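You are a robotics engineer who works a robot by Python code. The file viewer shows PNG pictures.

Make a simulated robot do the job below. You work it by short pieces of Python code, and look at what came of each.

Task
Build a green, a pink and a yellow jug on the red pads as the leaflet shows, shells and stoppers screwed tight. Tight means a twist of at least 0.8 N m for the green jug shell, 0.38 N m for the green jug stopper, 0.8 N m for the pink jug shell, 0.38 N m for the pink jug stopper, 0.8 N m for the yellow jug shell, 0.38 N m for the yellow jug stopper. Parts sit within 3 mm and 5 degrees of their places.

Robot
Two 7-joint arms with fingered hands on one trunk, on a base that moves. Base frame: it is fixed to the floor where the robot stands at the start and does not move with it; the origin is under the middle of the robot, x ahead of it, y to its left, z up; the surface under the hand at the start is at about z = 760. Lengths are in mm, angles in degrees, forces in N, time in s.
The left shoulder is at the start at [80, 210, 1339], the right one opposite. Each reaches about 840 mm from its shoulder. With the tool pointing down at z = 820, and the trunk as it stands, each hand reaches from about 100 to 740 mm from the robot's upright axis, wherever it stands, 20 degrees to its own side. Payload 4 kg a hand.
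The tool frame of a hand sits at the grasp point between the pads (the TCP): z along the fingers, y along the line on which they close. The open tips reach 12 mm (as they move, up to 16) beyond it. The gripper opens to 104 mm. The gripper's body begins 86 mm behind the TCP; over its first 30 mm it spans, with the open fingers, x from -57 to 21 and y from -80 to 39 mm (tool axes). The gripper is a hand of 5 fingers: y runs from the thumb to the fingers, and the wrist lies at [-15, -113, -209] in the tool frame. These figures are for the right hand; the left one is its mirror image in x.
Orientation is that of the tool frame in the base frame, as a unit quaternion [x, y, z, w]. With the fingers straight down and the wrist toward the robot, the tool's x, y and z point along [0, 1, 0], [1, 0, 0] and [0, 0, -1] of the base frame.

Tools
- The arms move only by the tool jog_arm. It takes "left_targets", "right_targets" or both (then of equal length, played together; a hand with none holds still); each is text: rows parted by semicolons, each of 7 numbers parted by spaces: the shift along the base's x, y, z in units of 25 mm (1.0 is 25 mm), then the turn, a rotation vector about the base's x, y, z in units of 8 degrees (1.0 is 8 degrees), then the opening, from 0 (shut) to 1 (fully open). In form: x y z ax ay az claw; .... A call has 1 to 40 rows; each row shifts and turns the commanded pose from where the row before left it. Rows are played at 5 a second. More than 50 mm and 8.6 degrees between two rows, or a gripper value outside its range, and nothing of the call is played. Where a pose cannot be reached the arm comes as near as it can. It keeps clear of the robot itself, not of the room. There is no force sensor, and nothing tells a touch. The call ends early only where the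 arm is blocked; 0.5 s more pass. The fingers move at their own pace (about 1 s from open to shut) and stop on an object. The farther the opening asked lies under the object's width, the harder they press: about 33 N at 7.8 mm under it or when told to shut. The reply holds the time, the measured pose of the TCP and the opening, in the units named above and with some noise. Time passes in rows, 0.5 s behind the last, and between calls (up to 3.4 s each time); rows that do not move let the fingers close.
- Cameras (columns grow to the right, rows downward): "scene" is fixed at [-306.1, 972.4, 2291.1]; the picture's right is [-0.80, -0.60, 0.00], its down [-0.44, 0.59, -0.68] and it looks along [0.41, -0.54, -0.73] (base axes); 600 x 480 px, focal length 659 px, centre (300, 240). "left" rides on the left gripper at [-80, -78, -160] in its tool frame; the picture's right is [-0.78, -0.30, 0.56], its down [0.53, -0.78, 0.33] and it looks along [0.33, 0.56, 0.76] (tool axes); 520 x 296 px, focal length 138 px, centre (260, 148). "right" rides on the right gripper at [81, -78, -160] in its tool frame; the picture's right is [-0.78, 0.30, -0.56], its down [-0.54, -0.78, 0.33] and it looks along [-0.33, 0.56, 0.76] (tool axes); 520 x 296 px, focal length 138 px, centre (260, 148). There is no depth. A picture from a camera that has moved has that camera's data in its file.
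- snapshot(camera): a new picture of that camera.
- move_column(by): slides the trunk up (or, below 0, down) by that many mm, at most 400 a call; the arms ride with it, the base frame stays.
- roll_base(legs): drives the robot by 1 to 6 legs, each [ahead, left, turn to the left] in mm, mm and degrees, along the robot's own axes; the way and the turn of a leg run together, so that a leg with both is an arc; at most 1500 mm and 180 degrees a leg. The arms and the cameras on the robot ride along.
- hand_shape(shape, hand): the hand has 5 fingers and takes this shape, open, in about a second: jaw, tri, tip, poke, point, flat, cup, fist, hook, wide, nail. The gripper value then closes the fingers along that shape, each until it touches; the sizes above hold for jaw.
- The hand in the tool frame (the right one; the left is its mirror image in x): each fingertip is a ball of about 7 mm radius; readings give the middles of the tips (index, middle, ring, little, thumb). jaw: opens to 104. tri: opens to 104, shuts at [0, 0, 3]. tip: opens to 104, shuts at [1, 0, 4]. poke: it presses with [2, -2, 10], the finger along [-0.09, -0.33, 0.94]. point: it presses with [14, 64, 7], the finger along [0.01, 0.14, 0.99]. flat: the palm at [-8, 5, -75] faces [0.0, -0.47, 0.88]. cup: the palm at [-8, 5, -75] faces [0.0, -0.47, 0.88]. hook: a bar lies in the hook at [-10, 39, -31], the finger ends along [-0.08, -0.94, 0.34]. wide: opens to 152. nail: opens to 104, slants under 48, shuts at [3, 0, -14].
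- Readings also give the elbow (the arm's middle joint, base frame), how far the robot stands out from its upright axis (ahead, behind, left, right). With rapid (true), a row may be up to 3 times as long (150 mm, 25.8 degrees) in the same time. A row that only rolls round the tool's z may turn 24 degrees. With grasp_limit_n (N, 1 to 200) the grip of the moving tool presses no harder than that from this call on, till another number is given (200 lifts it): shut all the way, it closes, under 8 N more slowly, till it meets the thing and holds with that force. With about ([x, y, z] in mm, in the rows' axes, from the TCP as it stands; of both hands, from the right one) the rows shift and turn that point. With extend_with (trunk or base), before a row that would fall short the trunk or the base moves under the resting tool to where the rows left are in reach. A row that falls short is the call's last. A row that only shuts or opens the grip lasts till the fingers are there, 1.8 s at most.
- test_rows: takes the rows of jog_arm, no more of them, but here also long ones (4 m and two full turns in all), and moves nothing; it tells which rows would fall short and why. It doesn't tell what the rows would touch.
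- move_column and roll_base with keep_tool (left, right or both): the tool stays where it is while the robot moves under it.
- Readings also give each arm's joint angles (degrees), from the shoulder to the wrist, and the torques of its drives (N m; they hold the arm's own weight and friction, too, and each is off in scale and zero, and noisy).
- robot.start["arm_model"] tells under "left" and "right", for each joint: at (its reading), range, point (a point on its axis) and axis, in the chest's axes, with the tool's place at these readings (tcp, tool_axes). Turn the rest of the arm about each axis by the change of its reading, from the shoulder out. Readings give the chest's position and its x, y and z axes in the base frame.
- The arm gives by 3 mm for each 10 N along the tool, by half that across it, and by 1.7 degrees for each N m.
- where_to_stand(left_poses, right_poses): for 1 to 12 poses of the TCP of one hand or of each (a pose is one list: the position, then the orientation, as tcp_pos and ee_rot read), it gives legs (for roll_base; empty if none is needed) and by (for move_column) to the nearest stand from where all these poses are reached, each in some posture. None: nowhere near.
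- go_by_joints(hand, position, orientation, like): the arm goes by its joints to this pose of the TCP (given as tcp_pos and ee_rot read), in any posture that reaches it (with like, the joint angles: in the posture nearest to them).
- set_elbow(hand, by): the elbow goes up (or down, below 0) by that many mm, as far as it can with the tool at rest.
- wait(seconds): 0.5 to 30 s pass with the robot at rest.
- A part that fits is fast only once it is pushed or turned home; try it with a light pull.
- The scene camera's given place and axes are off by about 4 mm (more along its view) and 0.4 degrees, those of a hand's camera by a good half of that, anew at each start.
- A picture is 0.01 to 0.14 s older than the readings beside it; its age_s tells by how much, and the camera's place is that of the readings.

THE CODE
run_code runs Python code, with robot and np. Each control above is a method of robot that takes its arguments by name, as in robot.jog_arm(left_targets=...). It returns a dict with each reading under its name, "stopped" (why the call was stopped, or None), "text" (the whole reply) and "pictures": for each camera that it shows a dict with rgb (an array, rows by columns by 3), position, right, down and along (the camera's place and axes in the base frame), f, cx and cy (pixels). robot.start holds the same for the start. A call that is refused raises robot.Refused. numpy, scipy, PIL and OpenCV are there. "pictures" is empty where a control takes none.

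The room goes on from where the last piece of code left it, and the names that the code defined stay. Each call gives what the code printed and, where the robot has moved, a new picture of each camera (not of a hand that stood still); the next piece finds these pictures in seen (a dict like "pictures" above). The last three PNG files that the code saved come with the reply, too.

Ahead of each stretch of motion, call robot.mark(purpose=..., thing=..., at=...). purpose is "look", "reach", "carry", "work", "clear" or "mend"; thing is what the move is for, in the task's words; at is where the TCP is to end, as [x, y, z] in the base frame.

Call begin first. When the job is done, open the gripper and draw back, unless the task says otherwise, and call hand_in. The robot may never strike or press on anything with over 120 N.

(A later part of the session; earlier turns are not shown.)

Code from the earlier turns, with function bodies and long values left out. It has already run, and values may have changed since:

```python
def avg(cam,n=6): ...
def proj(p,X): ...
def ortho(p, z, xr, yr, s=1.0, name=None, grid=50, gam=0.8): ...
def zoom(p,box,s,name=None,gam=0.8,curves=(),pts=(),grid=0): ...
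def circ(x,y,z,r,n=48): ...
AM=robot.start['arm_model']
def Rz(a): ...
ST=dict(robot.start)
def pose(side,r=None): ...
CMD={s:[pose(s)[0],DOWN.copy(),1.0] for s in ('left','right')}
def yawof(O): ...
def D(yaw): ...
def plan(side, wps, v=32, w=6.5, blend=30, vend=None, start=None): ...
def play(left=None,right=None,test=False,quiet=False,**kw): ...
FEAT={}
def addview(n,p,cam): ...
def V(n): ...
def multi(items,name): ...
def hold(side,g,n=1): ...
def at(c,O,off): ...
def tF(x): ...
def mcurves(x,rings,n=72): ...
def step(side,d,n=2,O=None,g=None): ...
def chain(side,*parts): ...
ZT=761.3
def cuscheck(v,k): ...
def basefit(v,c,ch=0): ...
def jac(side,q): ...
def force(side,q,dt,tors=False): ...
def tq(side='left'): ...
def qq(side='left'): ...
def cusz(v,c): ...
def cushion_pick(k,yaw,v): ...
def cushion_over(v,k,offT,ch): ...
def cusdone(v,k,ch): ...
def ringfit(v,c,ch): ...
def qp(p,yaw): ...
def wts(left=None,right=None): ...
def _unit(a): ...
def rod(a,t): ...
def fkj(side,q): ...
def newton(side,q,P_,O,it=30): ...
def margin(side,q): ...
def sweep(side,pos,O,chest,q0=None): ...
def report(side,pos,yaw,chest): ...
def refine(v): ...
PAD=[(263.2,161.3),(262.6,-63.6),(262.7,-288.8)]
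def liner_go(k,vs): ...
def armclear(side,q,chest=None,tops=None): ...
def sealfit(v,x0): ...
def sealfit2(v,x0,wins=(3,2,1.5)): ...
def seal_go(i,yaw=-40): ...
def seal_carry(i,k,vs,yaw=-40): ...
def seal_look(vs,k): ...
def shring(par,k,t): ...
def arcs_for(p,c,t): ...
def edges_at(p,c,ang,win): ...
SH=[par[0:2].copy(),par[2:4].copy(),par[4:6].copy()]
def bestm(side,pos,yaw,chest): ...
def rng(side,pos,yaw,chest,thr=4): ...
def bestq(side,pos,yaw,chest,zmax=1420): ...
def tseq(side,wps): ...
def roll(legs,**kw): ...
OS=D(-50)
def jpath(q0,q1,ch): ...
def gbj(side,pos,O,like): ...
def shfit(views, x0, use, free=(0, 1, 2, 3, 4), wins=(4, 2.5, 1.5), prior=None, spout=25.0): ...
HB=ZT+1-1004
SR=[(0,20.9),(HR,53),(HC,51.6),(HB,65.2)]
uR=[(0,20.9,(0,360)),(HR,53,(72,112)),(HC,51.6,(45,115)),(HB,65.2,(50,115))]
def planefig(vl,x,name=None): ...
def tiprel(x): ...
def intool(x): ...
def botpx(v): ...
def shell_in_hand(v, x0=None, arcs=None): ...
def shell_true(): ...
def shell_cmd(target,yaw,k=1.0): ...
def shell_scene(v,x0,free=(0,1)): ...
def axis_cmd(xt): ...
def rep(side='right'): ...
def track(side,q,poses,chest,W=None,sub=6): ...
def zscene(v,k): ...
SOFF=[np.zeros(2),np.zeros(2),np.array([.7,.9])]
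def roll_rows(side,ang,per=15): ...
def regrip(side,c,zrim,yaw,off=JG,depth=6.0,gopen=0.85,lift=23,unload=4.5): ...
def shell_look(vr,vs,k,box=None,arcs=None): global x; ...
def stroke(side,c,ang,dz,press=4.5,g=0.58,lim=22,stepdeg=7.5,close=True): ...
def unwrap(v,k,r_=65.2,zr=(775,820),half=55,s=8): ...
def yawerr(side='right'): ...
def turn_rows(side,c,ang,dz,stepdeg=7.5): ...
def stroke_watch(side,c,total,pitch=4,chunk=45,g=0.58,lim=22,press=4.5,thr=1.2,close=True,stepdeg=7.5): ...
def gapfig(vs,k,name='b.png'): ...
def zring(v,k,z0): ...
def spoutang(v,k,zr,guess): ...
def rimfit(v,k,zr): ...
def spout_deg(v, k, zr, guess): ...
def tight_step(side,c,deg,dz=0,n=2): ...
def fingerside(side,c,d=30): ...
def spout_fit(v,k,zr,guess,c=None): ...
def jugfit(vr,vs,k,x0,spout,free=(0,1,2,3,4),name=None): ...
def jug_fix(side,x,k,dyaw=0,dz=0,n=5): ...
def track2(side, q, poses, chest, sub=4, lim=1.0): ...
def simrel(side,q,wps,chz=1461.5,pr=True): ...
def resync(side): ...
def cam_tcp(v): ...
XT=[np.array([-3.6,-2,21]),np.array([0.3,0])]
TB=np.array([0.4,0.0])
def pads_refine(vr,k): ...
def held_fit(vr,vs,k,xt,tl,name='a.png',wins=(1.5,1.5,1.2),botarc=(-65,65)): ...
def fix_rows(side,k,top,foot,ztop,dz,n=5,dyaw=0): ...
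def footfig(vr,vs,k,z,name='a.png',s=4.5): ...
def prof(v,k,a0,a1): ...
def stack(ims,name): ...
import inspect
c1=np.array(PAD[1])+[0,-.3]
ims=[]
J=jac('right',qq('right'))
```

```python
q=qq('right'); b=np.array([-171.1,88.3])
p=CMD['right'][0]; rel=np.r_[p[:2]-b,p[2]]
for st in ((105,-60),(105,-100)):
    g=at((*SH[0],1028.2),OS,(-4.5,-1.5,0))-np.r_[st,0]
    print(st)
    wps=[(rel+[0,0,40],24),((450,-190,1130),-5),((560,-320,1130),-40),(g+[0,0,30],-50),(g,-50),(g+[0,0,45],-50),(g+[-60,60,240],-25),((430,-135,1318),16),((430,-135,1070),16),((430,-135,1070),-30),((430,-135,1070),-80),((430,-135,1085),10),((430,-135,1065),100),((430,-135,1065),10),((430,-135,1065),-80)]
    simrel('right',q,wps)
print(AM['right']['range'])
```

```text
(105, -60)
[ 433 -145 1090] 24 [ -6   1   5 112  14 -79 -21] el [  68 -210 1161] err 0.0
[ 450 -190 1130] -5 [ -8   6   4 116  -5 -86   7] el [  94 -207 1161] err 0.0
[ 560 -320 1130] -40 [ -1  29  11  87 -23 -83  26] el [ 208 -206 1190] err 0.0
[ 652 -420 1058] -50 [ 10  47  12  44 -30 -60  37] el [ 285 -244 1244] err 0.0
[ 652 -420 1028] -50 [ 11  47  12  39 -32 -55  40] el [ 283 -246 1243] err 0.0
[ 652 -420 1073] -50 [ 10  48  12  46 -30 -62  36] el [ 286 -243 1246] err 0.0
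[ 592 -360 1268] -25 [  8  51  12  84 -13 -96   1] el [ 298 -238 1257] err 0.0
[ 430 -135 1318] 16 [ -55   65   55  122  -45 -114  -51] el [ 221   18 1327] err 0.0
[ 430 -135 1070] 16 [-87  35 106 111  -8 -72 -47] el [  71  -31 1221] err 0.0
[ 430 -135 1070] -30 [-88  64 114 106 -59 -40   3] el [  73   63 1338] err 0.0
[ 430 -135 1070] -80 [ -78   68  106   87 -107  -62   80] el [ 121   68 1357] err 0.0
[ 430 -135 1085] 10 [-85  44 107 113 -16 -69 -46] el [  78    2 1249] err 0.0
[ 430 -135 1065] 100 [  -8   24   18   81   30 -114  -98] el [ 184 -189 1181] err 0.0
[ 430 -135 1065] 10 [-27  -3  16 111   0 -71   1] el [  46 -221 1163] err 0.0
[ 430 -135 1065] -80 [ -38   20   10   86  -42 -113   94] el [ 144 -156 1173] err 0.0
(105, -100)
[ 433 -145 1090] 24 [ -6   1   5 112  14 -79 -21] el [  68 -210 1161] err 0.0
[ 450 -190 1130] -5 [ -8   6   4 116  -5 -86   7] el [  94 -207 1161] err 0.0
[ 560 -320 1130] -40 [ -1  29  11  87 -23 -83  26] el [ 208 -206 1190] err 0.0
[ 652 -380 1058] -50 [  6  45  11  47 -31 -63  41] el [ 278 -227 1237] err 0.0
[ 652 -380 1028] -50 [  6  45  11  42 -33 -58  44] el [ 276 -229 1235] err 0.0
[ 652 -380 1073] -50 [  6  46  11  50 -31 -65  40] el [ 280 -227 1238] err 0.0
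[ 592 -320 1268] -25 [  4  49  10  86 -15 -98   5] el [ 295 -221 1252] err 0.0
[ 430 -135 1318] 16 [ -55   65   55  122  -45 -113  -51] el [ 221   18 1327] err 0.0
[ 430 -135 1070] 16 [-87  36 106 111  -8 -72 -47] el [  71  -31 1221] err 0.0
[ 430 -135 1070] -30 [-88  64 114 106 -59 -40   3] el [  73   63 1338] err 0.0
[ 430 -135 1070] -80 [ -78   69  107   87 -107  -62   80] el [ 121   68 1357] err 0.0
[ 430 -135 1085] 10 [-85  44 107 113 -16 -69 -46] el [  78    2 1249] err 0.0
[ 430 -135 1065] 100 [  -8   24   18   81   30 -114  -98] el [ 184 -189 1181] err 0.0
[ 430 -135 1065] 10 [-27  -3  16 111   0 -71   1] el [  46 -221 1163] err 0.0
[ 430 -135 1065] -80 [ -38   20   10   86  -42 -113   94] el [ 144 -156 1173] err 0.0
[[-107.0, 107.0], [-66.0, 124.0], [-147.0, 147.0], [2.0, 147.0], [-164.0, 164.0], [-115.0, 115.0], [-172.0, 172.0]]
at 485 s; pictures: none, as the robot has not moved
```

```python
q0=np.array([6,46,11,50,-31,-65,40.])
g=at((*SH[0],1028.2),OS,(-4.5,-1.5,0))-np.r_[105,-100,0]
for (x,y) in ((434,-150),(460,-150),(470,-180),(500,-150),(450,-200)):
    print(x,y)
    wps=[(g+[0,0,45],-50),(g+[-60,60,240],-30),((x,y,1318),-14),((x,y,1200),-14),((x,y,1070),-14),((x,y,1070),-80),((x,y,1085),10),((x,y,1065),100),((x,y,1065),10),((x,y,1065),-80)]
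    out=track2('right',q0,[(np.array(p,float),D(yy)) for p,yy in wps],np.array([2.5,0,1461.5]))
    for (p,yy),(q_,e,er) in list(zip(wps,out))[2:]: print('  ',int(p[2]),int(yy),np.round(q_).astype(int),'el',np.round(e).astype(int),'err %.1f'%er)
```

```text
434 -150
   1318 -14 [ -50   52   37  121  -51 -114  -14] el [ 218  -29 1266] err 0.0
   1200 -14 [-62  26  52 122 -32 -98   4] el [ 122  -98 1186] err 0.0
   1070 -14 [-75  -2  56 110 -18 -78  32] el [  58 -227 1162] err 0.0
   1070 -80 [ -68   29   56   87  -62 -100   82] el [ 114  -81 1193] err 0.0
   1085 10 [-70  -2  63 113   3 -75  -2] el [  57 -221 1162] err 0.0
   1065 100 [  -2   25   13   80   32 -114  -98] el [ 188 -203 1181] err 0.0
   1065 10 [-18  -3  12 110   3 -71  -3] el [  48 -217 1163] err 0.0
   1065 -80 [ -31   19    4   87  -40 -113   94] el [ 147 -169 1172] err 0.0
460 -150
   1318 -14 [ -44   52   33  116  -46 -114  -10] el [ 234  -47 1263] err 0.0
   1200 -14 [-53  28  45 116 -31 -97   5] el [ 144 -101 1189] err 0.0
   1070 -14 [-62   6  49 105 -20 -75  25] el [  74 -189 1162] err 0.0
   1070 -80 [-60  31  50  82 -61 -99  82] el [ 139  -79 1198] err 0.0
   1085 10 [-54   7  52 108   0 -76  -9] el [  81 -183 1162] err 0.0
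   1065 100 [  -7   30   21   73   26 -114 -102] el [ 214 -187 1194] err 0.0
   1065 10 [-31   3  26 106   2 -71  -6] el [  73 -205 1161] err 0.0
   1065 -80 [ -43   25   23   81  -48 -107   89] el [ 155 -132 1181] err 0.0
470 -180
   1318 -14 [ -38   52   34  115  -43 -113  -14] el [ 252  -62 1266] err 0.0
   1200 -14 [-47  29  46 116 -28 -96  -1] el [ 158 -105 1192] err 0.0
   1070 -14 [-56   7  51 105 -17 -74  17] el [  80 -183 1162] err 0.0
   1070 -80 [-56  31  51  83 -61 -96  78] el [ 146  -84 1198] err 0.0
   1085 10 [-47   9  53 106   3 -77 -17] el [  93 -173 1164] err 0.0
   1065 100 [   1   32   15   69   28 -114 -104] el [ 225 -208 1199] err 0.0
   1065 10 [-20   5  22 104   6 -72 -12] el [  83 -202 1161] err 0.0
   1065 -80 [ -35   24   18   82  -46 -105   86] el [ 161 -147 1179] err 0.0
500 -150
   1318 -14 [ -32   51   23  108  -36 -114   -1] el [ 263  -87 1258] err 0.0
   1200 -14 [-37  29  29 108 -26 -96   9] el [ 179 -123 1192] err 0.0
   1070 -14 [-41  13  32  98 -20 -74  21] el [ 110 -171 1165] err 0.0
   1070 -80 [ -45   34   34   73  -56 -100   85] el [ 180  -95 1203] err 0.0
   1085 10 [-33  14  33 100   0 -75 -12] el [ 119 -172 1166] err 0.0
   1065 100 [  -6   38   22   62   23 -110 -104] el [ 249 -186 1215] err 0.0
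   1065 10 [-34  12  33  98   0 -71 -11] el [ 111 -177 1165] err 0.0
   1065 -80 [-45  33  34  72 -56 -99  85] el [ 179  -96 1202] err 0.0
450 -200
   1318 -14 [ -40   54   40  120  -46 -114  -21] el [ 251  -51 1273] err 0.0
   1200 -14 [-52  29  56 120 -27 -96  -7] el [ 149  -94 1193] err 0.0
   1070 -14 [-68   0  63 109 -12 -74  19] el [  61 -211 1162] err 0.0
   1070 -80 [-63  29  61  89 -62 -94  74] el [ 127  -80 1195] err 0.0
   1085 10 [-59   6  67 110   7 -77 -20] el [  76 -183 1162] err 0.0
   1065 100 [  15   29   -2   73   38 -114 -101] el [ 204 -244 1190] err 0.0
   1065 10 [  3   1   2 108   9 -72 -15] el [  63 -209 1161] err 0.0
   1065 -80 [ -14   18   -7   88  -37 -110   89] el [ 153 -195 1171] err 0.0
at 485 s; pictures: none, as the robot has not moved
```

```python
addview('L62',avg('left',6),'left'); addview('R64',avg('right',6),'right'); addview('S63',avg('scene',8),'scene')
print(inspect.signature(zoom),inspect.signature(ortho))
multi([zoom(V('L62'),(0,0,520,296),2.6)],'a.png')
multi([zoom(V('R64'),(0,0,260,296),4,gam=.5) if 'gam' in inspect.signature(zoom).parameters else zoom(V('R64'),(0,0,260,296),4)],'b.png')
multi([ortho(V('R64'),250,(-500,400),(-300,700),1.0,grid=100,gam=.5)],'c.png')
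```

```text
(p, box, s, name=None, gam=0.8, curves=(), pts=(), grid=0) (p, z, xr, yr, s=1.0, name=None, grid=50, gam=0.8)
at 485 s; pictures: a.png, b.png, c.png
```

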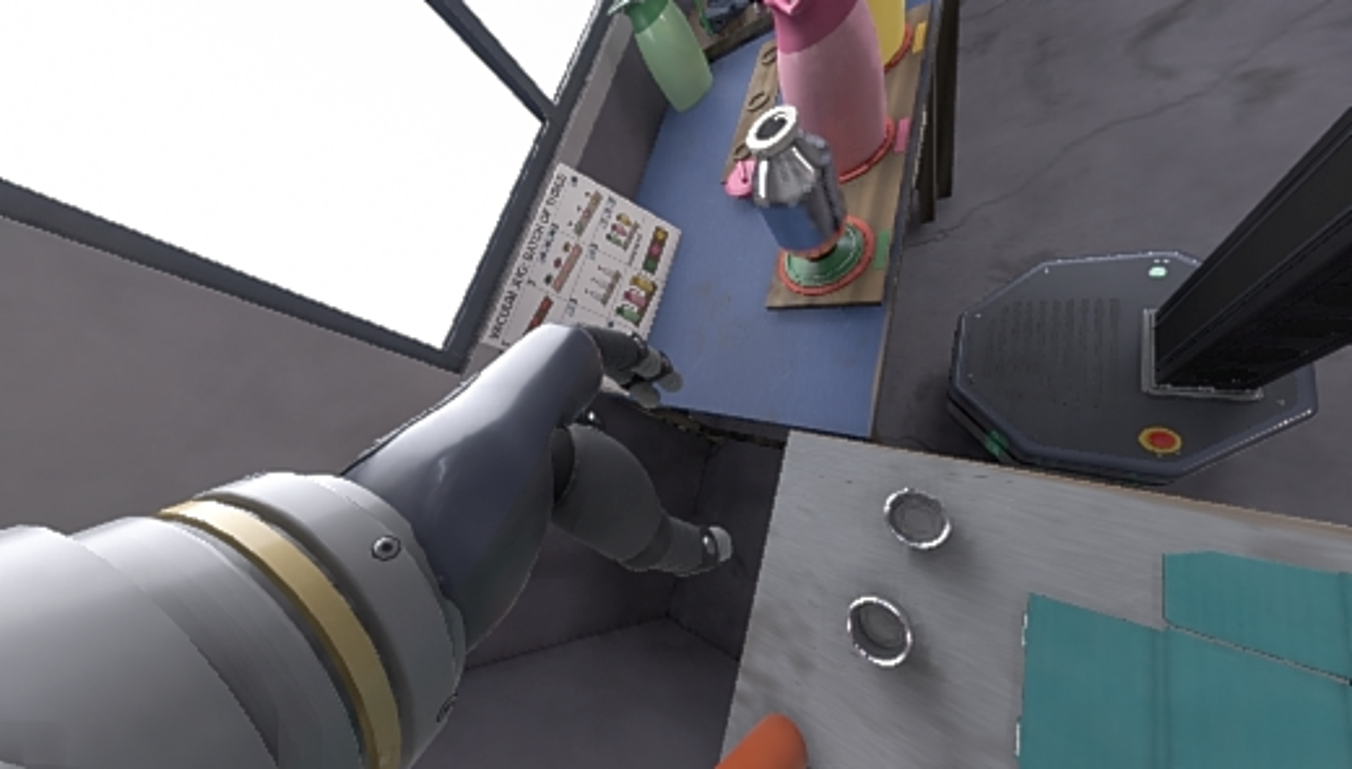

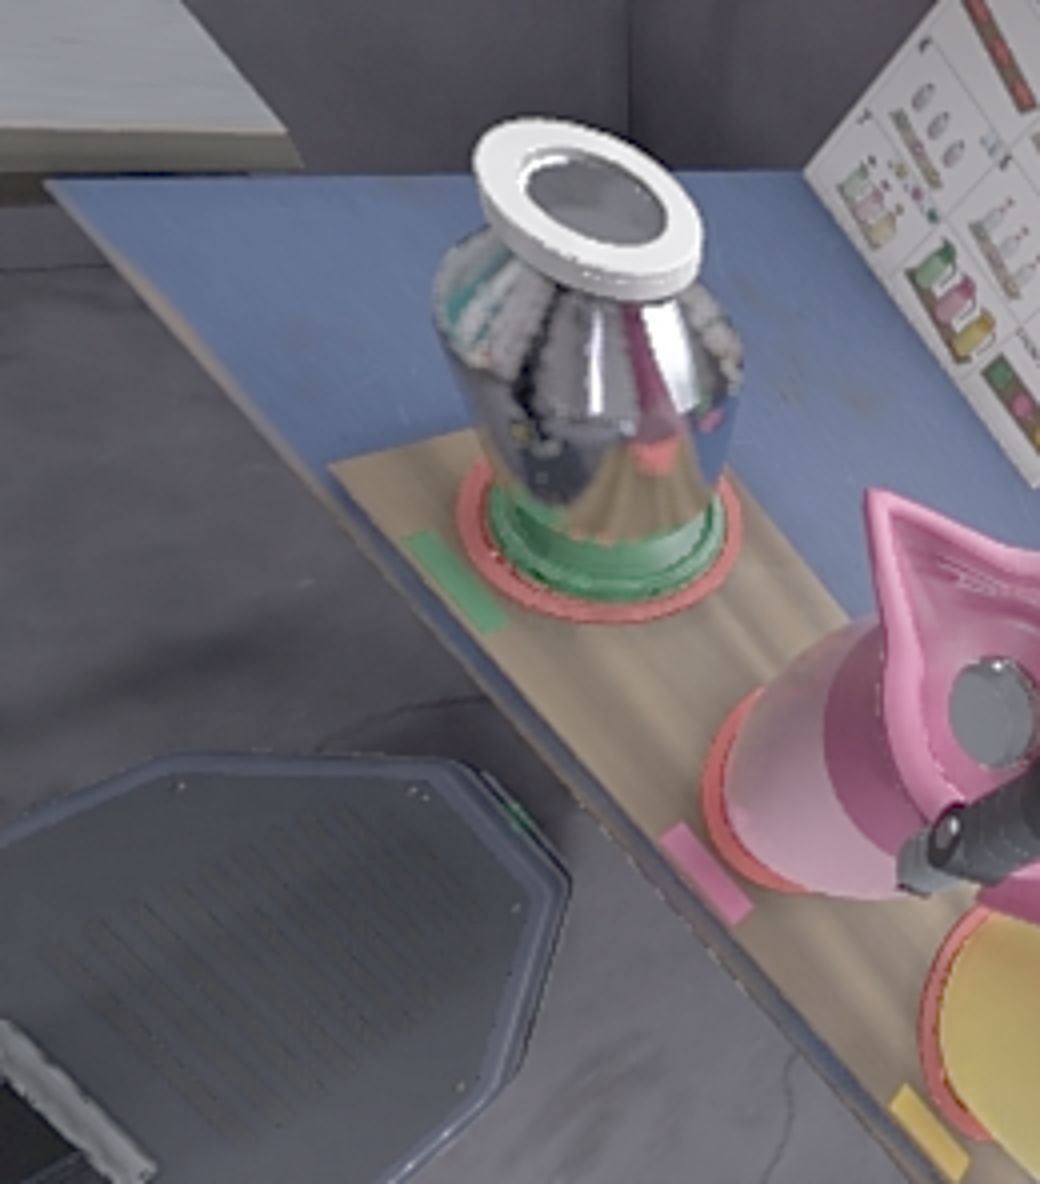

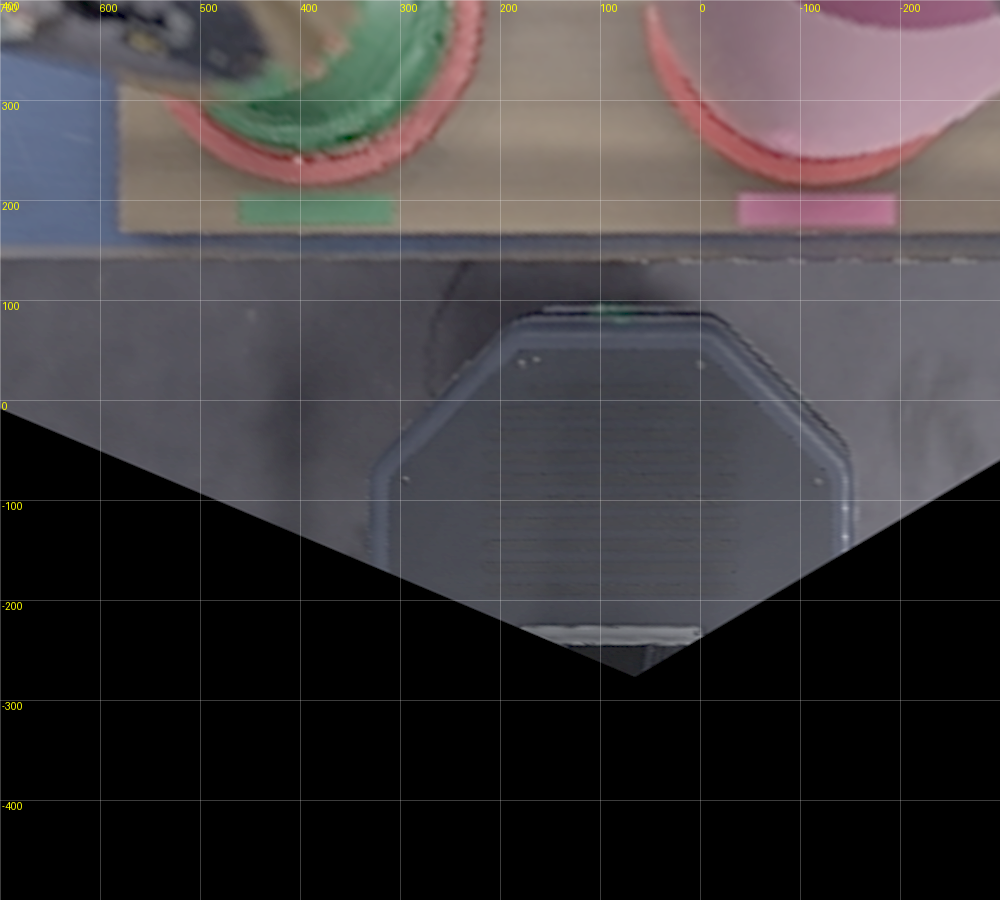

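```python
robot.mark(purpose='clear',thing='pink jug shell',at=[280,-102,1130])
p=CMD['right'][0].copy()
rows_=chain('right',lambda:step('right',(0,0,4.5),1),lambda:hold('right',0.85,1),
    lambda:plan('right',[(p+[0,0,50],None,None,16),(np.array([280,-102,1130.]),D(-5),None,24)]))
r=play(None,rows_)
print(r['stopped'], 'out of reach' in r['text'])
addview('S64',avg('scene',8),'scene'); print(zring('S64',1,790))
addview('R65',avg('right',6),'right')
multi([spout_fit('R65',1,1058,90),spout_fit('S64',1,1058,90,np.array(PAD[1])+SOFF[1])],'a.png')
```

```text
t 489.0 stopped: None
right tcp [ 279.2 -101.  1127.1] yaw -5.5 err [-0.8  1.  -2.9] rot err [-0.2 -0.2 -0.5] grip 129.2 
   q [-7.3, 5.5, 4.1, 116.4, -5.7, -85.0, 7.1] elbow [-83.5, -119.7, 1161.3] 
   tq [0.69, 5.07, -0.75, 4.51, -0.02, 0.95, 0.13]
chest [-166.9, 88.7, 1461.5] base [-171.1, 88.3, 0.2]
None False
789.5
at 489 s; pictures: scene, right, a.png
```

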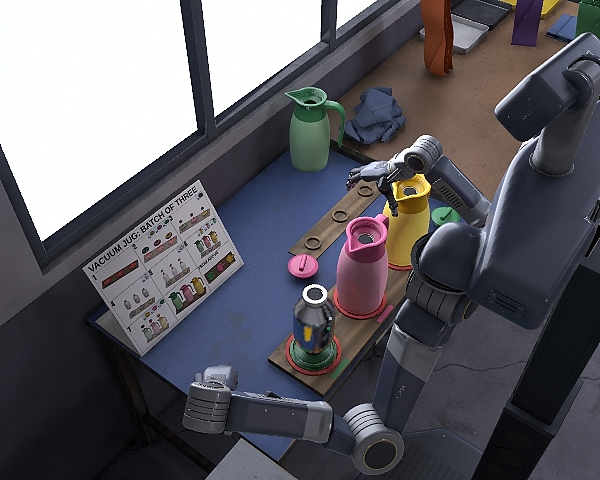

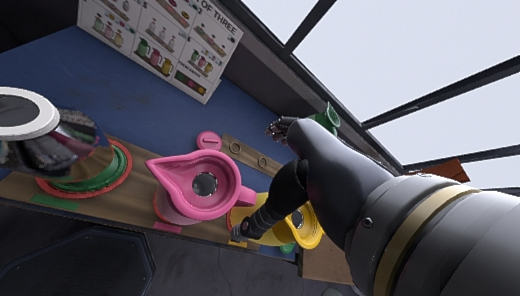

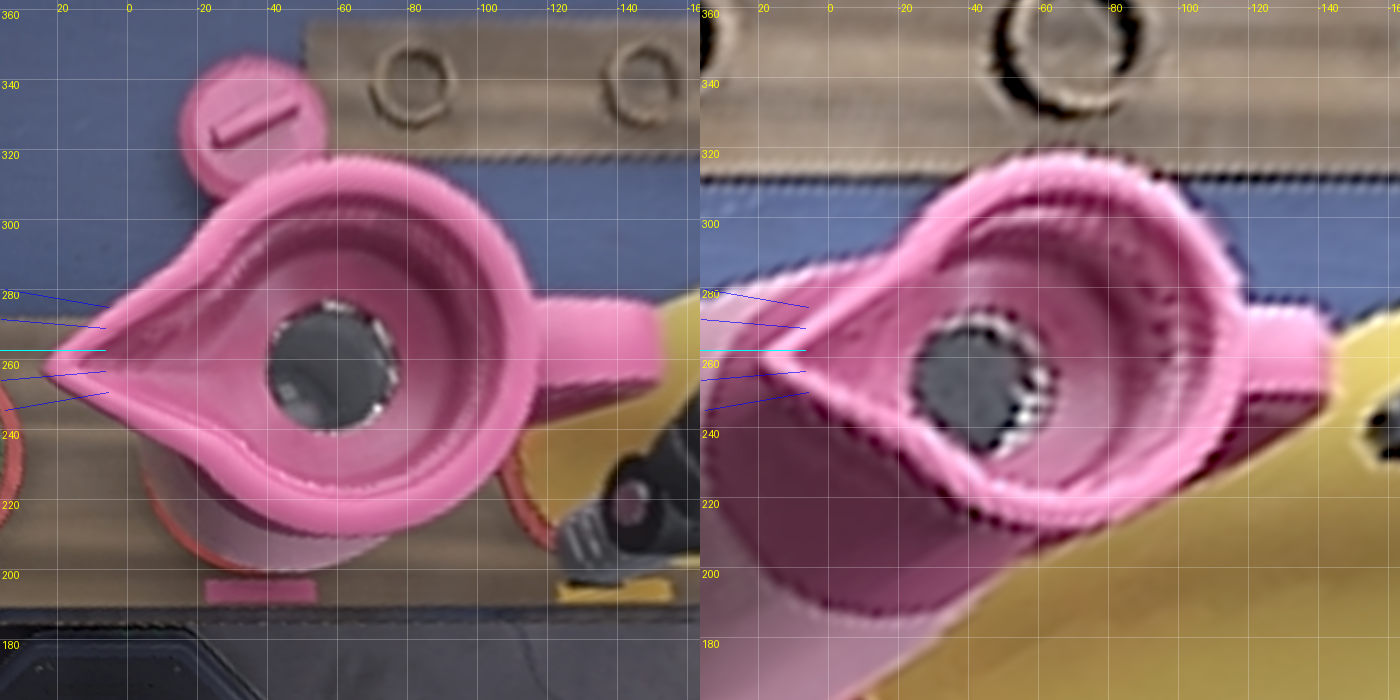

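```python
g=at((*SH[0],1028.2),OS,(-4.5,-1.5,0))
robot.mark(purpose='reach',thing='green jug shell',at=[float(v) for v in np.round(g)])
b=np.array(ST['robot x, y, heading']); d=Rz(-b[2])@np.r_[np.array([103,-100])-b[:2],0]
r=roll([[float(d[0]),float(d[1]),0]])
print(ST['text'])
addview('R66',avg('right',6),'right')
print(pose('right')[0]-CMD['right'][0], XT, uR)
```

```text
t 491.8 stopped: None
left tcp [ 455.   367.2 1149.1] yaw -49.9 err [-3.1  1.4 -0.9] rot err [-0.2  0.2  0.4] grip 77.3 
   q [85.5, 40.3, -39.3, 82.9, 66.3, -110.0, -76.7] elbow [184.6, 291.0, 1224.0] 
   tq [0.81, 8.7, 3.61, 2.92, 0.99, 0.25, -0.13]
right tcp [ 554.6 -292.7 1126.1] yaw -5.4 err [-2.3  2.6 -3.9] rot err [ 0.2 -0.  -0. ] grip 129.2 
   q [-7.2, 5.7, 4.2, 116.3, -5.3, -85.2, 7.0] elbow [192.3, -309.7, 1161.1] 
   tq [-0.22, 4.87, -0.95, 4.57, -0.16, 0.89, 0.21]
chest [108.8, -100.5, 1461.8] base [107.1, -101.9, -0.2]
t: 491.8
left_tcp_pos: [455.0, 367.2, 1149.1]
left_ee_rot: [0.939, 0.343, -0.002, 0.001]
left_grip_width: 77.3
left_shape: tri
left_fingertips: [[-9.5, 46.4, 3.7], [9.3, 46.1, 4.3], [24.0, -7.1, -54.8], [36.8, -8.2, -61.5], [-0.1, -47.2, 2.4]]
left_joint angles: [85.5, 40.3, -39.3, 82.9, 66.3, -110.0, -76.7]
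left_joint torques: [0.81, 8.7, 3.61, 2.92, 0.99, 0.25, -0.13]
left_elbow: [184.6, 291.0, 1224.0]
right_tcp_pos: [554.6, -292.7, 1126.1]
right_ee_rot: [0.74, 0.673, 0.001, -0.001]
right_grip_width: 129.2
right_shape: wide
right_fingertips: [[6.0, 71.1, -5.4], [-11.2, 72.1, -3.4], [-27.7, 72.8, -7.3], [-43.4, 69.1, -28.1], [-0.2, -72.3, -5.8]]
right_joint angles: [-7.2, 5.7, 4.2, 116.3, -5.3, -85.2, 7.0]
right_joint torques: [-0.22, 4.87, -0.95, 4.57, -0.16, 0.89, 0.21]
right_elbow: [192.3, -309.7, 1161.1]
trunk travel left (down, up): [-836.0, 4.0]
robot x, y, heading: [107.1, -101.9, -0.2]
stands out: [537.0, 270.0, 625.0, 281.0]
chest position: [108.8, -100.5, 1461.8]
chest axes: [[1.0, 0.0004, -0.0025], [-0.0004, 1.0, -0.0005], [0.0025, 0.0005, 1.0]]
[-2.3  2.6 -3.9] [array([-3.6, -2.5, 20.2]), array([4. , 0.7])] [(0, 20.9, (0, 360)), (29.700000000000045, 53, (72, 112)), (-36.10000000000002, 51.6, (45, 115)), (-241.70000000000005, 65.2, (50, 115))]
at 492 s; pictures: scene, right, left
```

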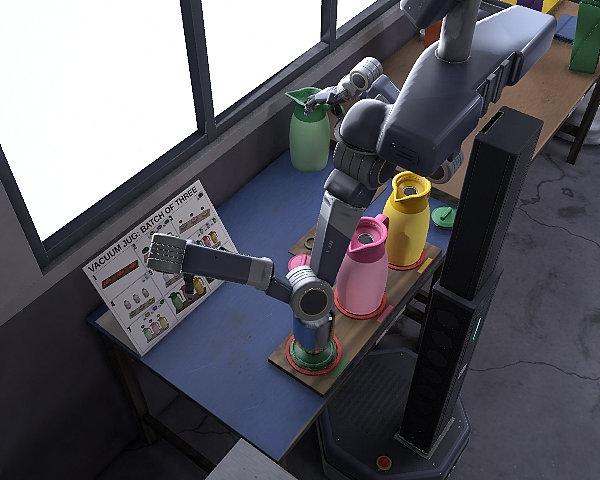

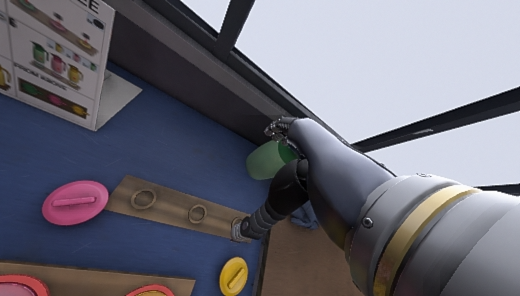

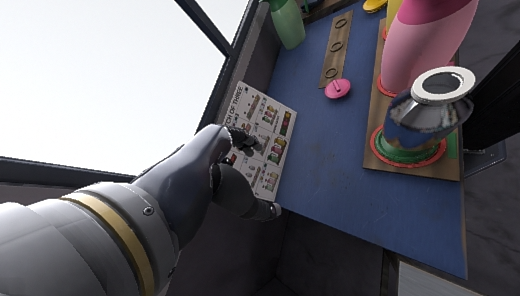

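```python
CMD['right'][0]=CMD['right'][0]+np.array([-2,2.2,-3.0])
g=at((*SH[0],1028.2),OS,(-4.5,-1.5,0))
rows_=plan('right',[(g+[-45,40,75],D(-45),None),(g+[0,0,30],OS,None,20)])
r=play(None,rows_)
addview('R67',avg('right',6),'right'); addview('S65',avg('scene',8),'scene')
print(SR)
```

```text
t 495.0 stopped: None
right tcp [ 757.6 -479.2 1058.3] yaw -49.9 err [0.7 1.2 0.1] rot err [-0.4 -0.   0.1] grip 129.3 
   q [5.6, 44.5, 11.0, 48.9, -31.3, -63.3, 41.1] elbow [377.6, -326.1, 1231.3] 
   tq [0.06, 12.65, -1.67, 5.22, -0.54, 0.84, 0.21]
chest [108.3, -100.0, 1461.8] base [107.0, -101.9, -0.2]
[(0, 20.9), (29.700000000000045, 53), (-36.10000000000002, 51.6), (-241.70000000000005, 65.2)]
at 495 s; pictures: scene, right
```

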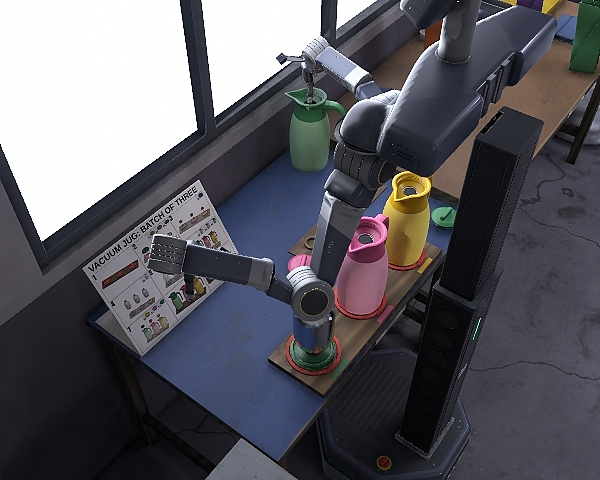

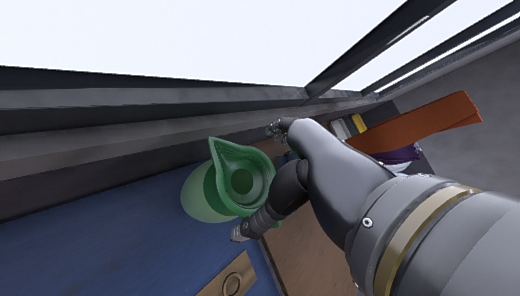

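```python
x0=np.r_[SH[0],ZT-HB,0,0]
x,info=shfit([V('R67')],x0,[uR],free=(0,1),wins=(3,2,1.3)); print(x,info)
x3,info=shfit([V('R67')],x0,[uR],free=(0,1,2),wins=(3,2,1.3)); print(x3,info)
multi([zoom(V('R67'),(160,110,320,250),6,curves=mcurves(x,SR),gam=.55)],'a.png'); print(tiprel(x))
```

```text
[ 753.6 -484.6 1003.     0.     0. ] (94, 0.95)
[ 754.3 -481.  1010.4    0.     0. ] (106, 0.73)
[[ 70.7 -39.6  31.3]
 [ 70.7 -53.6  29.4]
 [ 74.3 -66.4  33.4]
 [ 76.8 -78.5  54.2]
 [ 74.1 125.2  31. ]]
at 495 s; pictures: a.png
```

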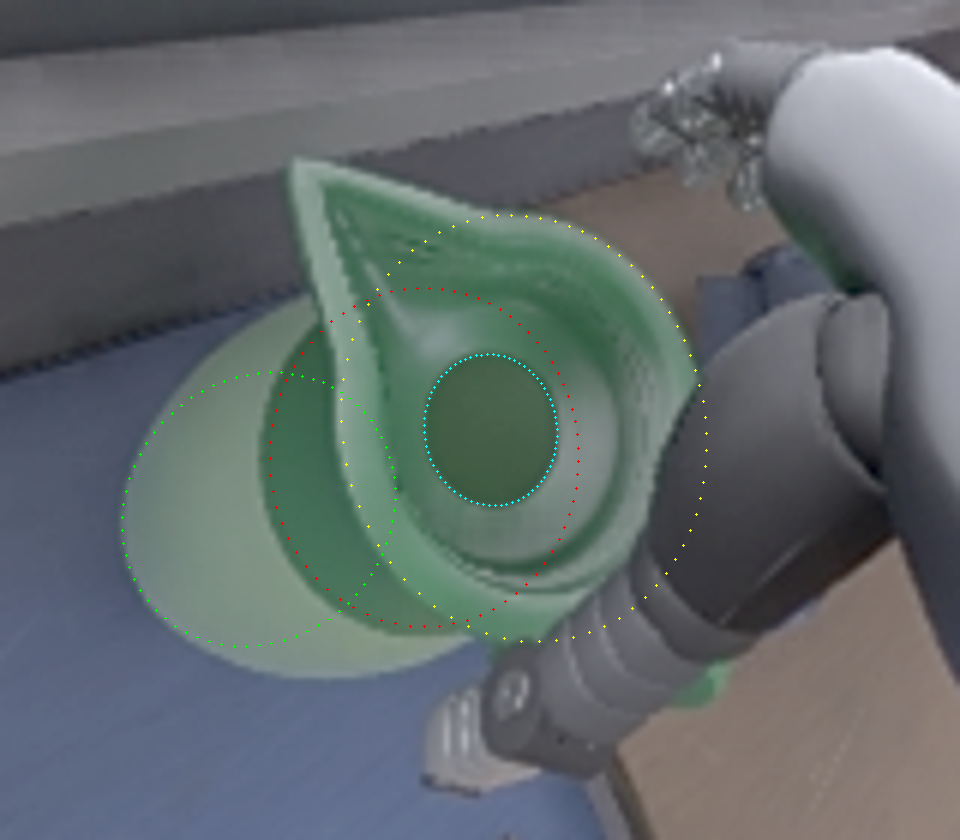

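```python
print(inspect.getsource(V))
for i in range(40,68):
    try: p=V('R%d'%i)
    except Exception as e: continue
    pos=p['position']
    k=int(np.argmin([np.linalg.norm(pos[:2]-s) for s in SH])); 
    if pos[0]>600:
        out=[]
        for fr in ((0,1),(0,1,2)):
            x,info=shfit([p],np.r_[SH[k],ZT-HB+(4 if len(fr)>2 else 0),0,0],[uR],free=fr,wins=(3,2,1.3)); out+=[np.round(x[:3]-np.r_[SH[k],0],1),info]
        print(i,k,np.round(pos,1),*out)
```

```text
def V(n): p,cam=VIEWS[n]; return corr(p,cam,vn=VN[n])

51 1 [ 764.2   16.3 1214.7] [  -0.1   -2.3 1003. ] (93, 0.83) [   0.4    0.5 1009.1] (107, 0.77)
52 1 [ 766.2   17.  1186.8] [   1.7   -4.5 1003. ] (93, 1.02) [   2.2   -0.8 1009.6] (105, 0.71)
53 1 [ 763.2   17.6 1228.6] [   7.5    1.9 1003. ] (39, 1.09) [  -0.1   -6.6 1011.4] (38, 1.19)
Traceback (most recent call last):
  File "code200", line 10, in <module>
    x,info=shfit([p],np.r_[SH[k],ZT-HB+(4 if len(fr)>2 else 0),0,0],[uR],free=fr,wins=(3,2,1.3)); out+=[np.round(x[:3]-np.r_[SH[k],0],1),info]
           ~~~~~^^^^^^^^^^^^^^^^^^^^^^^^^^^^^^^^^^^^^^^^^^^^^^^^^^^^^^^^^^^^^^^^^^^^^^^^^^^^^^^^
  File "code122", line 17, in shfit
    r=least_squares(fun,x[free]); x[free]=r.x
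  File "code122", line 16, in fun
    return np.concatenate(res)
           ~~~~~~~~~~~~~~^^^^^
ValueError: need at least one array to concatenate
at 495 s; pictures: none, as the robot has not moved
```

```python
CMD['right'][0]=CMD['right'][0]+np.array([0.5,0.8,0.0])
g=at((*(SH[0]+[1.0,0]),1028.2),OS,(-4.5,-1.5,0))
r=play(None,chain('right',lambda:step('right',g-CMD['right'][0],3),lambda:hold('right',0.55,1)),grasp_limit_n=33)
t0=tq('right'); print(ST['right_fingertips'])
if 92<ST['right_grip_width']<104:
    robot.mark(purpose='carry',thing='green jug shell',at=[263,161,1070])
    r=play(None,plan('right',[(CMD['right'][0]+[0,0,45],None,None,12)]))
    print(ST['right_fingertips'])
    addview('R68',avg('right',6),'right')
    XT[:]=[np.array([-3.6,-2,21.]),np.array([0.3,0])]
    x=shell_in_hand('R68'); print(tiprel(x))
    multi([zoom(V('R68'),(160,110,320,250),6,curves=mcurves(x,SR),gam=.55)],'a.png')
```

```text
t 497.1 stopped: None
right tcp [ 757.6 -479.4 1030.6] yaw -49.9 err [-0.3  1.   2.4] rot err [-0.1 -0.   0.1] grip 98.7 
   q [6.4, 44.4, 10.8, 43.7, -32.1, -58.6, 43.6] elbow [377.4, -331.3, 1233.4] 
   tq [0.3, 11.92, -1.42, 4.15, -0.34, 0.54, 0.13]
chest [107.8, -99.8, 1461.9] base [106.9, -101.9, -0.2]
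[[6.1, 58.0, 3.1], [-11.0, 56.3, 3.7], [-28.4, 53.7, 1.5], [-42.7, 52.7, -16.6], [-0.5, -55.4, 3.5]]
t 498.7 stopped: None
right tcp [ 757.4 -481.4 1073.7] yaw -50.0 err [-0.5 -1.   0.5] rot err [ 0.1 -0.3 -0. ] grip 101.6 
   q [5.8, 45.0, 11.3, 51.2, -30.3, -65.4, 39.4] elbow [380.7, -327.3, 1233.9] 
   tq [0.55, 14.39, -1.71, 5.51, -0.55, 0.9, 0.14]
chest [107.4, -100.2, 1461.0] base [107.0, -101.9, -0.2]
[[6.1, 58.0, 3.1], [-10.9, 54.9, 3.7], [-28.4, 53.7, 1.5], [-43.0, 50.2, -15.5], [-0.5, -55.4, 3.5]]
R68 [ 756.4 -481.8 1052.7   -0.4   -0.6] (104, 0.7) [array([-1.1, -0.4, 21. ]), array([ 0.1, -0.6])] bottom [ 759.  -483.3  811. ]
[[ 59.  -43.  -12.4]
 [ 56.3 -60.  -13. ]
 [ 60.7 -76.7 -10.8]
 [ 65.9 -89.5   6.2]
 [ 54.9 129.4 -11.7]]
at 499 s; pictures: scene, right, a.png
```

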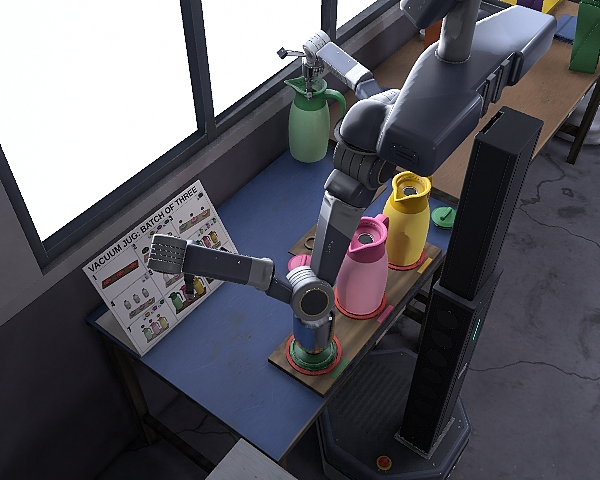

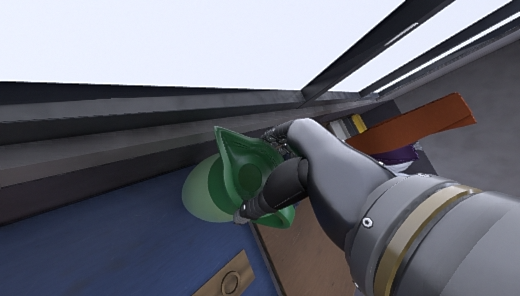

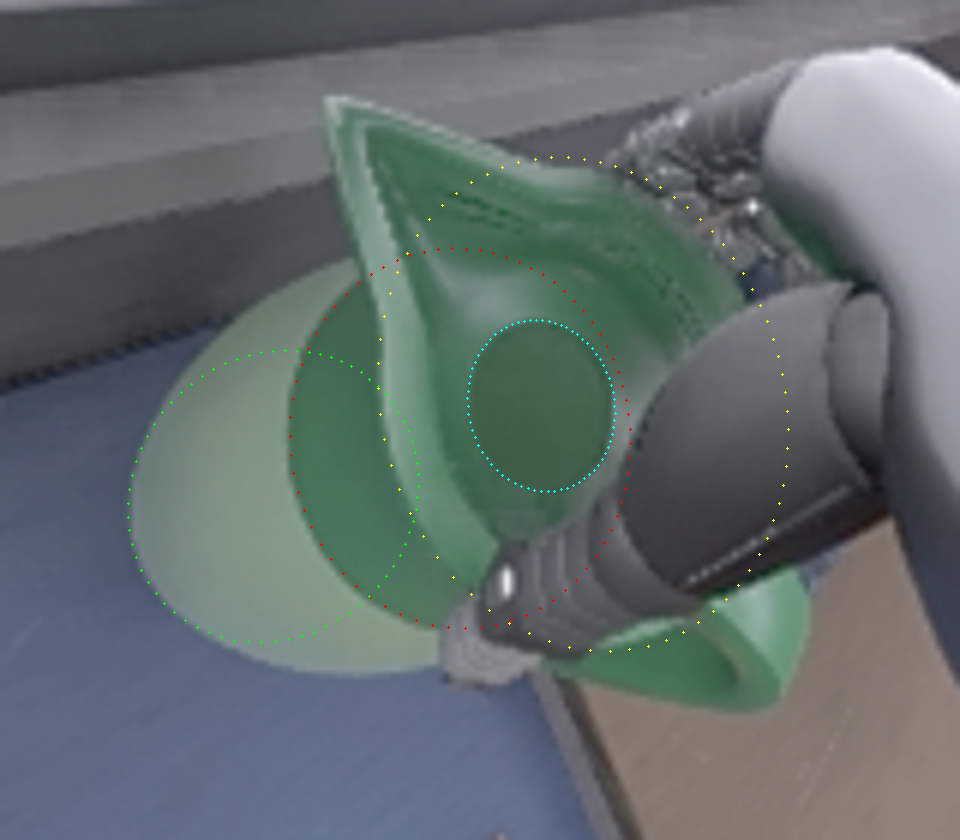

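```python
b=np.array(ST['robot x, y, heading'])
tgt=np.r_[b[:2],0]+Rz(b[2])@np.array([460,-160,1298.])
pc,Oc=shell_cmd(tgt,-14+b[2])
p=CMD['right'][0]
rows_=plan('right',[(p+[-50,55,130],D(-38),None),(pc,Oc,None)],v=24,w=5)
r=play(None,rows_,test=True)
r=play(None,rows_)
print(r['stopped'],'out of reach' in r['text'], ST['right_fingertips'])
addview('R69',avg('right',6),'right')
x=shell_in_hand('R69')
```

```text
19 rows; every row is in reach
right fingertips at the last pose, as now bent (base frame): [[625.0, -270.0, 1319.0], [617.0, -286.0, 1318.0], [611.0, -302.0, 1321.0], [606.0, -316.0, 1338.0], [513.0, -248.0, 1320.0]]
t 503.0 stopped: None
right tcp [ 567.6 -261.7 1322.5] yaw -14.1 err [ 0.2  0.8 -0.5] rot err [ 0.2 -0.1  0.1] grip 95.2 
   q [-40.1, 52.6, 31.5, 116.0, -44.9, -115.7, -11.5] elbow [352.5, -158.1, 1263.3] 
   tq [0.64, 10.33, -3.19, 0.86, 0.28, 1.13, 0.13]
chest [108.0, -99.3, 1462.3] base [106.9, -101.9, -0.2]
None False [[5.9, 56.7, 3.2], [-10.9, 54.9, 3.7], [-29.1, 52.4, 0.9], [-43.0, 50.2, -15.5], [0.5, -57.5, 1.9]]
R69 [ 566.9 -265.  1302.1   -1.5    1.9] (103, 0.79) [array([-3.3,  0.3, 20.4]), array([1.9, 1. ])] bottom [ 558.9 -271.4 1060.6]
at 503 s; pictures: scene, right
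```

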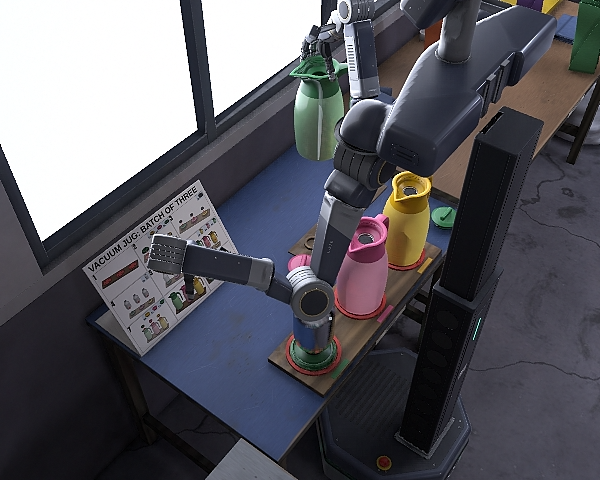

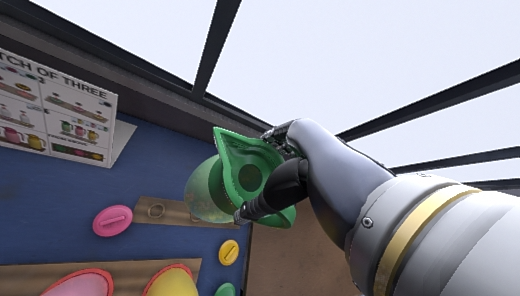

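```python
def arcleg(goal):
    b=np.array(ST['robot x, y, heading'],float); th=goal[2]-b[2]
    d=Rz(-b[2]-th/2)@np.r_[np.array(goal[:2])-b[:2],0]; s=np.sinc(np.radians(th)/2/np.pi)
    return [float(d[0]/s),float(d[1]/s),float(th)]
b=np.array(ST['robot x, y, heading'],float)
rel=Rz(-b[2])@np.r_[np.array([566.5,-264.0])-b[:2],0]
goal=np.r_[np.array(PAD[0])-(Rz(30)@rel)[:2],30]
leg=arcleg(goal); print(goal,leg)
# path check
P=b.copy(); dmin=1e9
for i in range(100):
    P[:2]+=(Rz(P[2]+leg[2]/200)@np.r_[leg[0],leg[1],0])[:2]/100; P[2]+=leg[2]/100
    s=P[:2]+(Rz(P[2])@rel)[:2]; dmin=min(dmin,np.linalg.norm(s-[258,22])-66,np.linalg.norm(s-PAD[1])-121)
print(P,dmin)
r=roll([leg]); print(r['text'].split('\n')[0:1], ST['right_fingertips'])
addview('R70',avg('right',6),'right'); addview('S66',avg('scene',8),'scene')
```

```text
[-215.6   70.2   30. ] [-270.4827226638098, 252.14776735084763, 30.2]
[-215.6   70.2   30. ] 40.94850313175694
t 505.9 stopped: None
left tcp [-151.1  652.3 1149.7] yaw -19.1 err [-3.2  4.1 -0.3] rot err [-0.3 -0.   0.4] grip 77.3 
   q [85.6, 40.2, -39.3, 83.1, 66.3, -110.0, -76.7] elbow [-342.9, 450.6, 1221.6] 
   tq [0.12, 8.26, 3.13, 2.97, 0.86, 0.44, -0.05]
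right tcp [ 269.2  168.8 1323.3] yaw 16.7 err [1.6 4.2 0.3] rot err [ 0.1 -0.1  0.1] grip 99.6 
   q [-40.1, 52.5, 31.5, 116.1, -44.8, -115.7, -11.4] elbow [29.4, 148.8, 1265.3] 
   tq [0.79, 9.97, -3.09, 0.94, 0.28, 1.24, 0.1]
chest [-209.2, 73.5, 1461.7] base [-210.1, 66.7, 30.6]
['t: 505.9'] [[6.0, 55.9, 2.3], [-11.2, 53.7, 3.5], [-27.5, 51.6, 1.6], [-43.0, 50.2, -15.5], [0.5, -57.5, 1.9]]
at 506 s; pictures: scene, right, left
```

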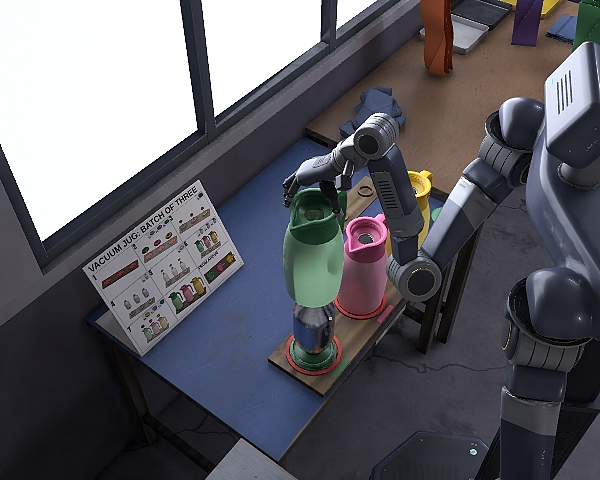

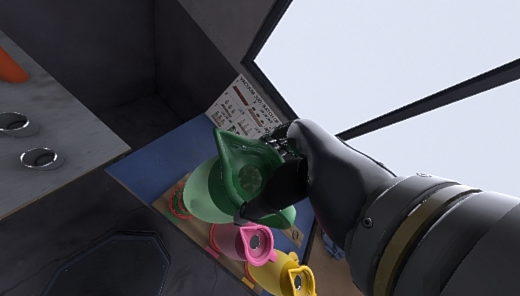

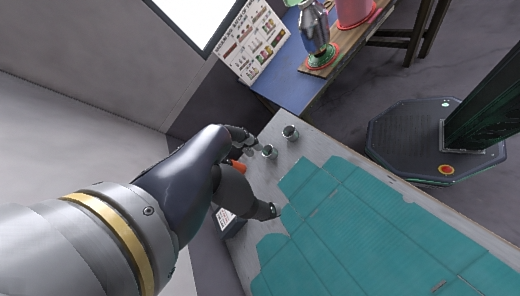

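```python
CMD['right'][0]=CMD['right'][0]+np.array([1.4,3.6,0.0])
print(pads_refine('R70',0))
xh,x=held_fit('R70','S66',0,XT[0],XT[1]*0.5)
cur=[circ(np.r_[PAD[j],FEAT['pad%d'%j][2]][:3],FEAT['pad%d'%j][3]) if False else None for j in range(3)]
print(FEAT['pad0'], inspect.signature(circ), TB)
```

```text
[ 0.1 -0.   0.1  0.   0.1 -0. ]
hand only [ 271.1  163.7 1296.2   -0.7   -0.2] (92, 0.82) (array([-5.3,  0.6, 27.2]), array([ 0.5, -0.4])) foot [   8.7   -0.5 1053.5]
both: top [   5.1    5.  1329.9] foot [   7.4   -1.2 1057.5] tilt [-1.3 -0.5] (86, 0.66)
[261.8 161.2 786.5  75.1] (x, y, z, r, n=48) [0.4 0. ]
at 506 s; pictures: a.png
```

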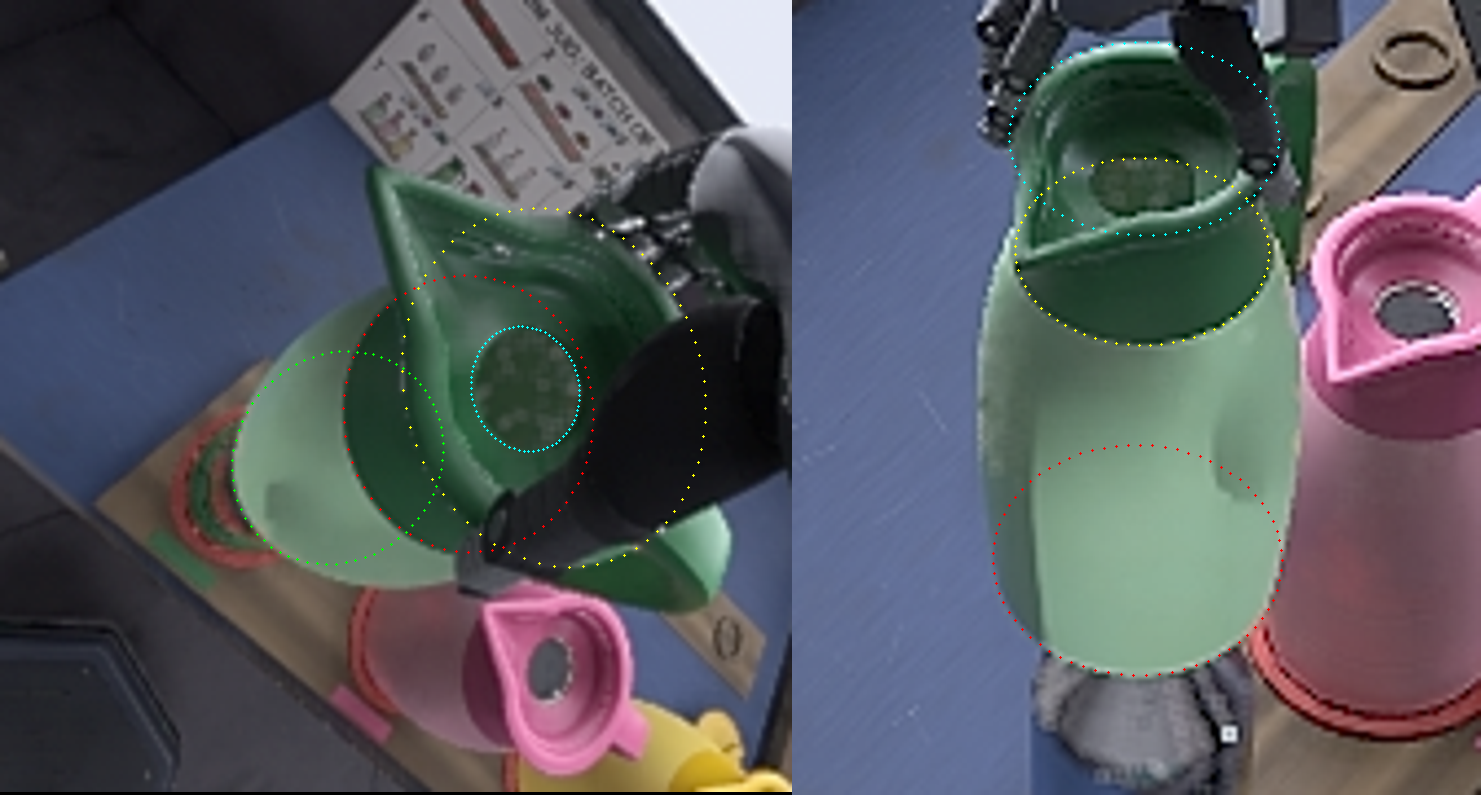

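```python
pn,On=fix_rows('right',0,np.array([5.8,4.8]),np.array([7.6,-1.0]),1329.9,0)
rows_=plan('right',[(pn+[0,0,-8],On,None,6),(pn+[0,0,-60],None,None,14)])
r=play(None,rows_); print(r['stopped'],'out of reach' in r['text'], ST['right_fingertips'])
addview('R71',avg('right',6),'right'); addview('S67',avg('scene',8),'scene')
print(pads_refine('R71',0))
xh,x=held_fit('R71','S67',0,np.array([-3.3,0.3,21]),np.array([1.0,0.]))
```

```text
t 507.9 stopped: None
right tcp [ 263.9  163.5 1262.2] yaw 16.6 err [ 0.7 -0.  -0.8] rot err [-0.  -0.2 -0. ] grip 97.9 
   q [-53.9, 45.0, 49.8, 119.9, -42.6, -103.0, -11.6] elbow [-31.5, 132.4, 1245.1] 
   tq [0.1, 8.16, -3.78, 2.07, 0.25, 1.16, 0.16]
chest [-208.1, 71.6, 1460.8] base [-210.0, 66.7, 30.6]
None False [[5.6, 56.2, 4.0], [-11.1, 54.2, 4.4], [-28.4, 51.3, 1.3], [-43.0, 50.2, -15.5], [-0.8, -57.7, 1.8]]
[-0.1 -0.  -0.1 -0.  -0.1  0. ]
hand only [ 264.3  159.3 1240.7    2.    -0. ] (100, 0.82) (array([-4.5, -0.7, 21.4]), array([-1., -1.])) foot [  1.2   6.4 998.2]
both: top [   1.4   -3.6 1266.9] foot [  4.2   7.8 994.7] tilt [ 2.4 -0.6] (75, 0.89)
at 508 s; pictures: scene, right, a.png
```

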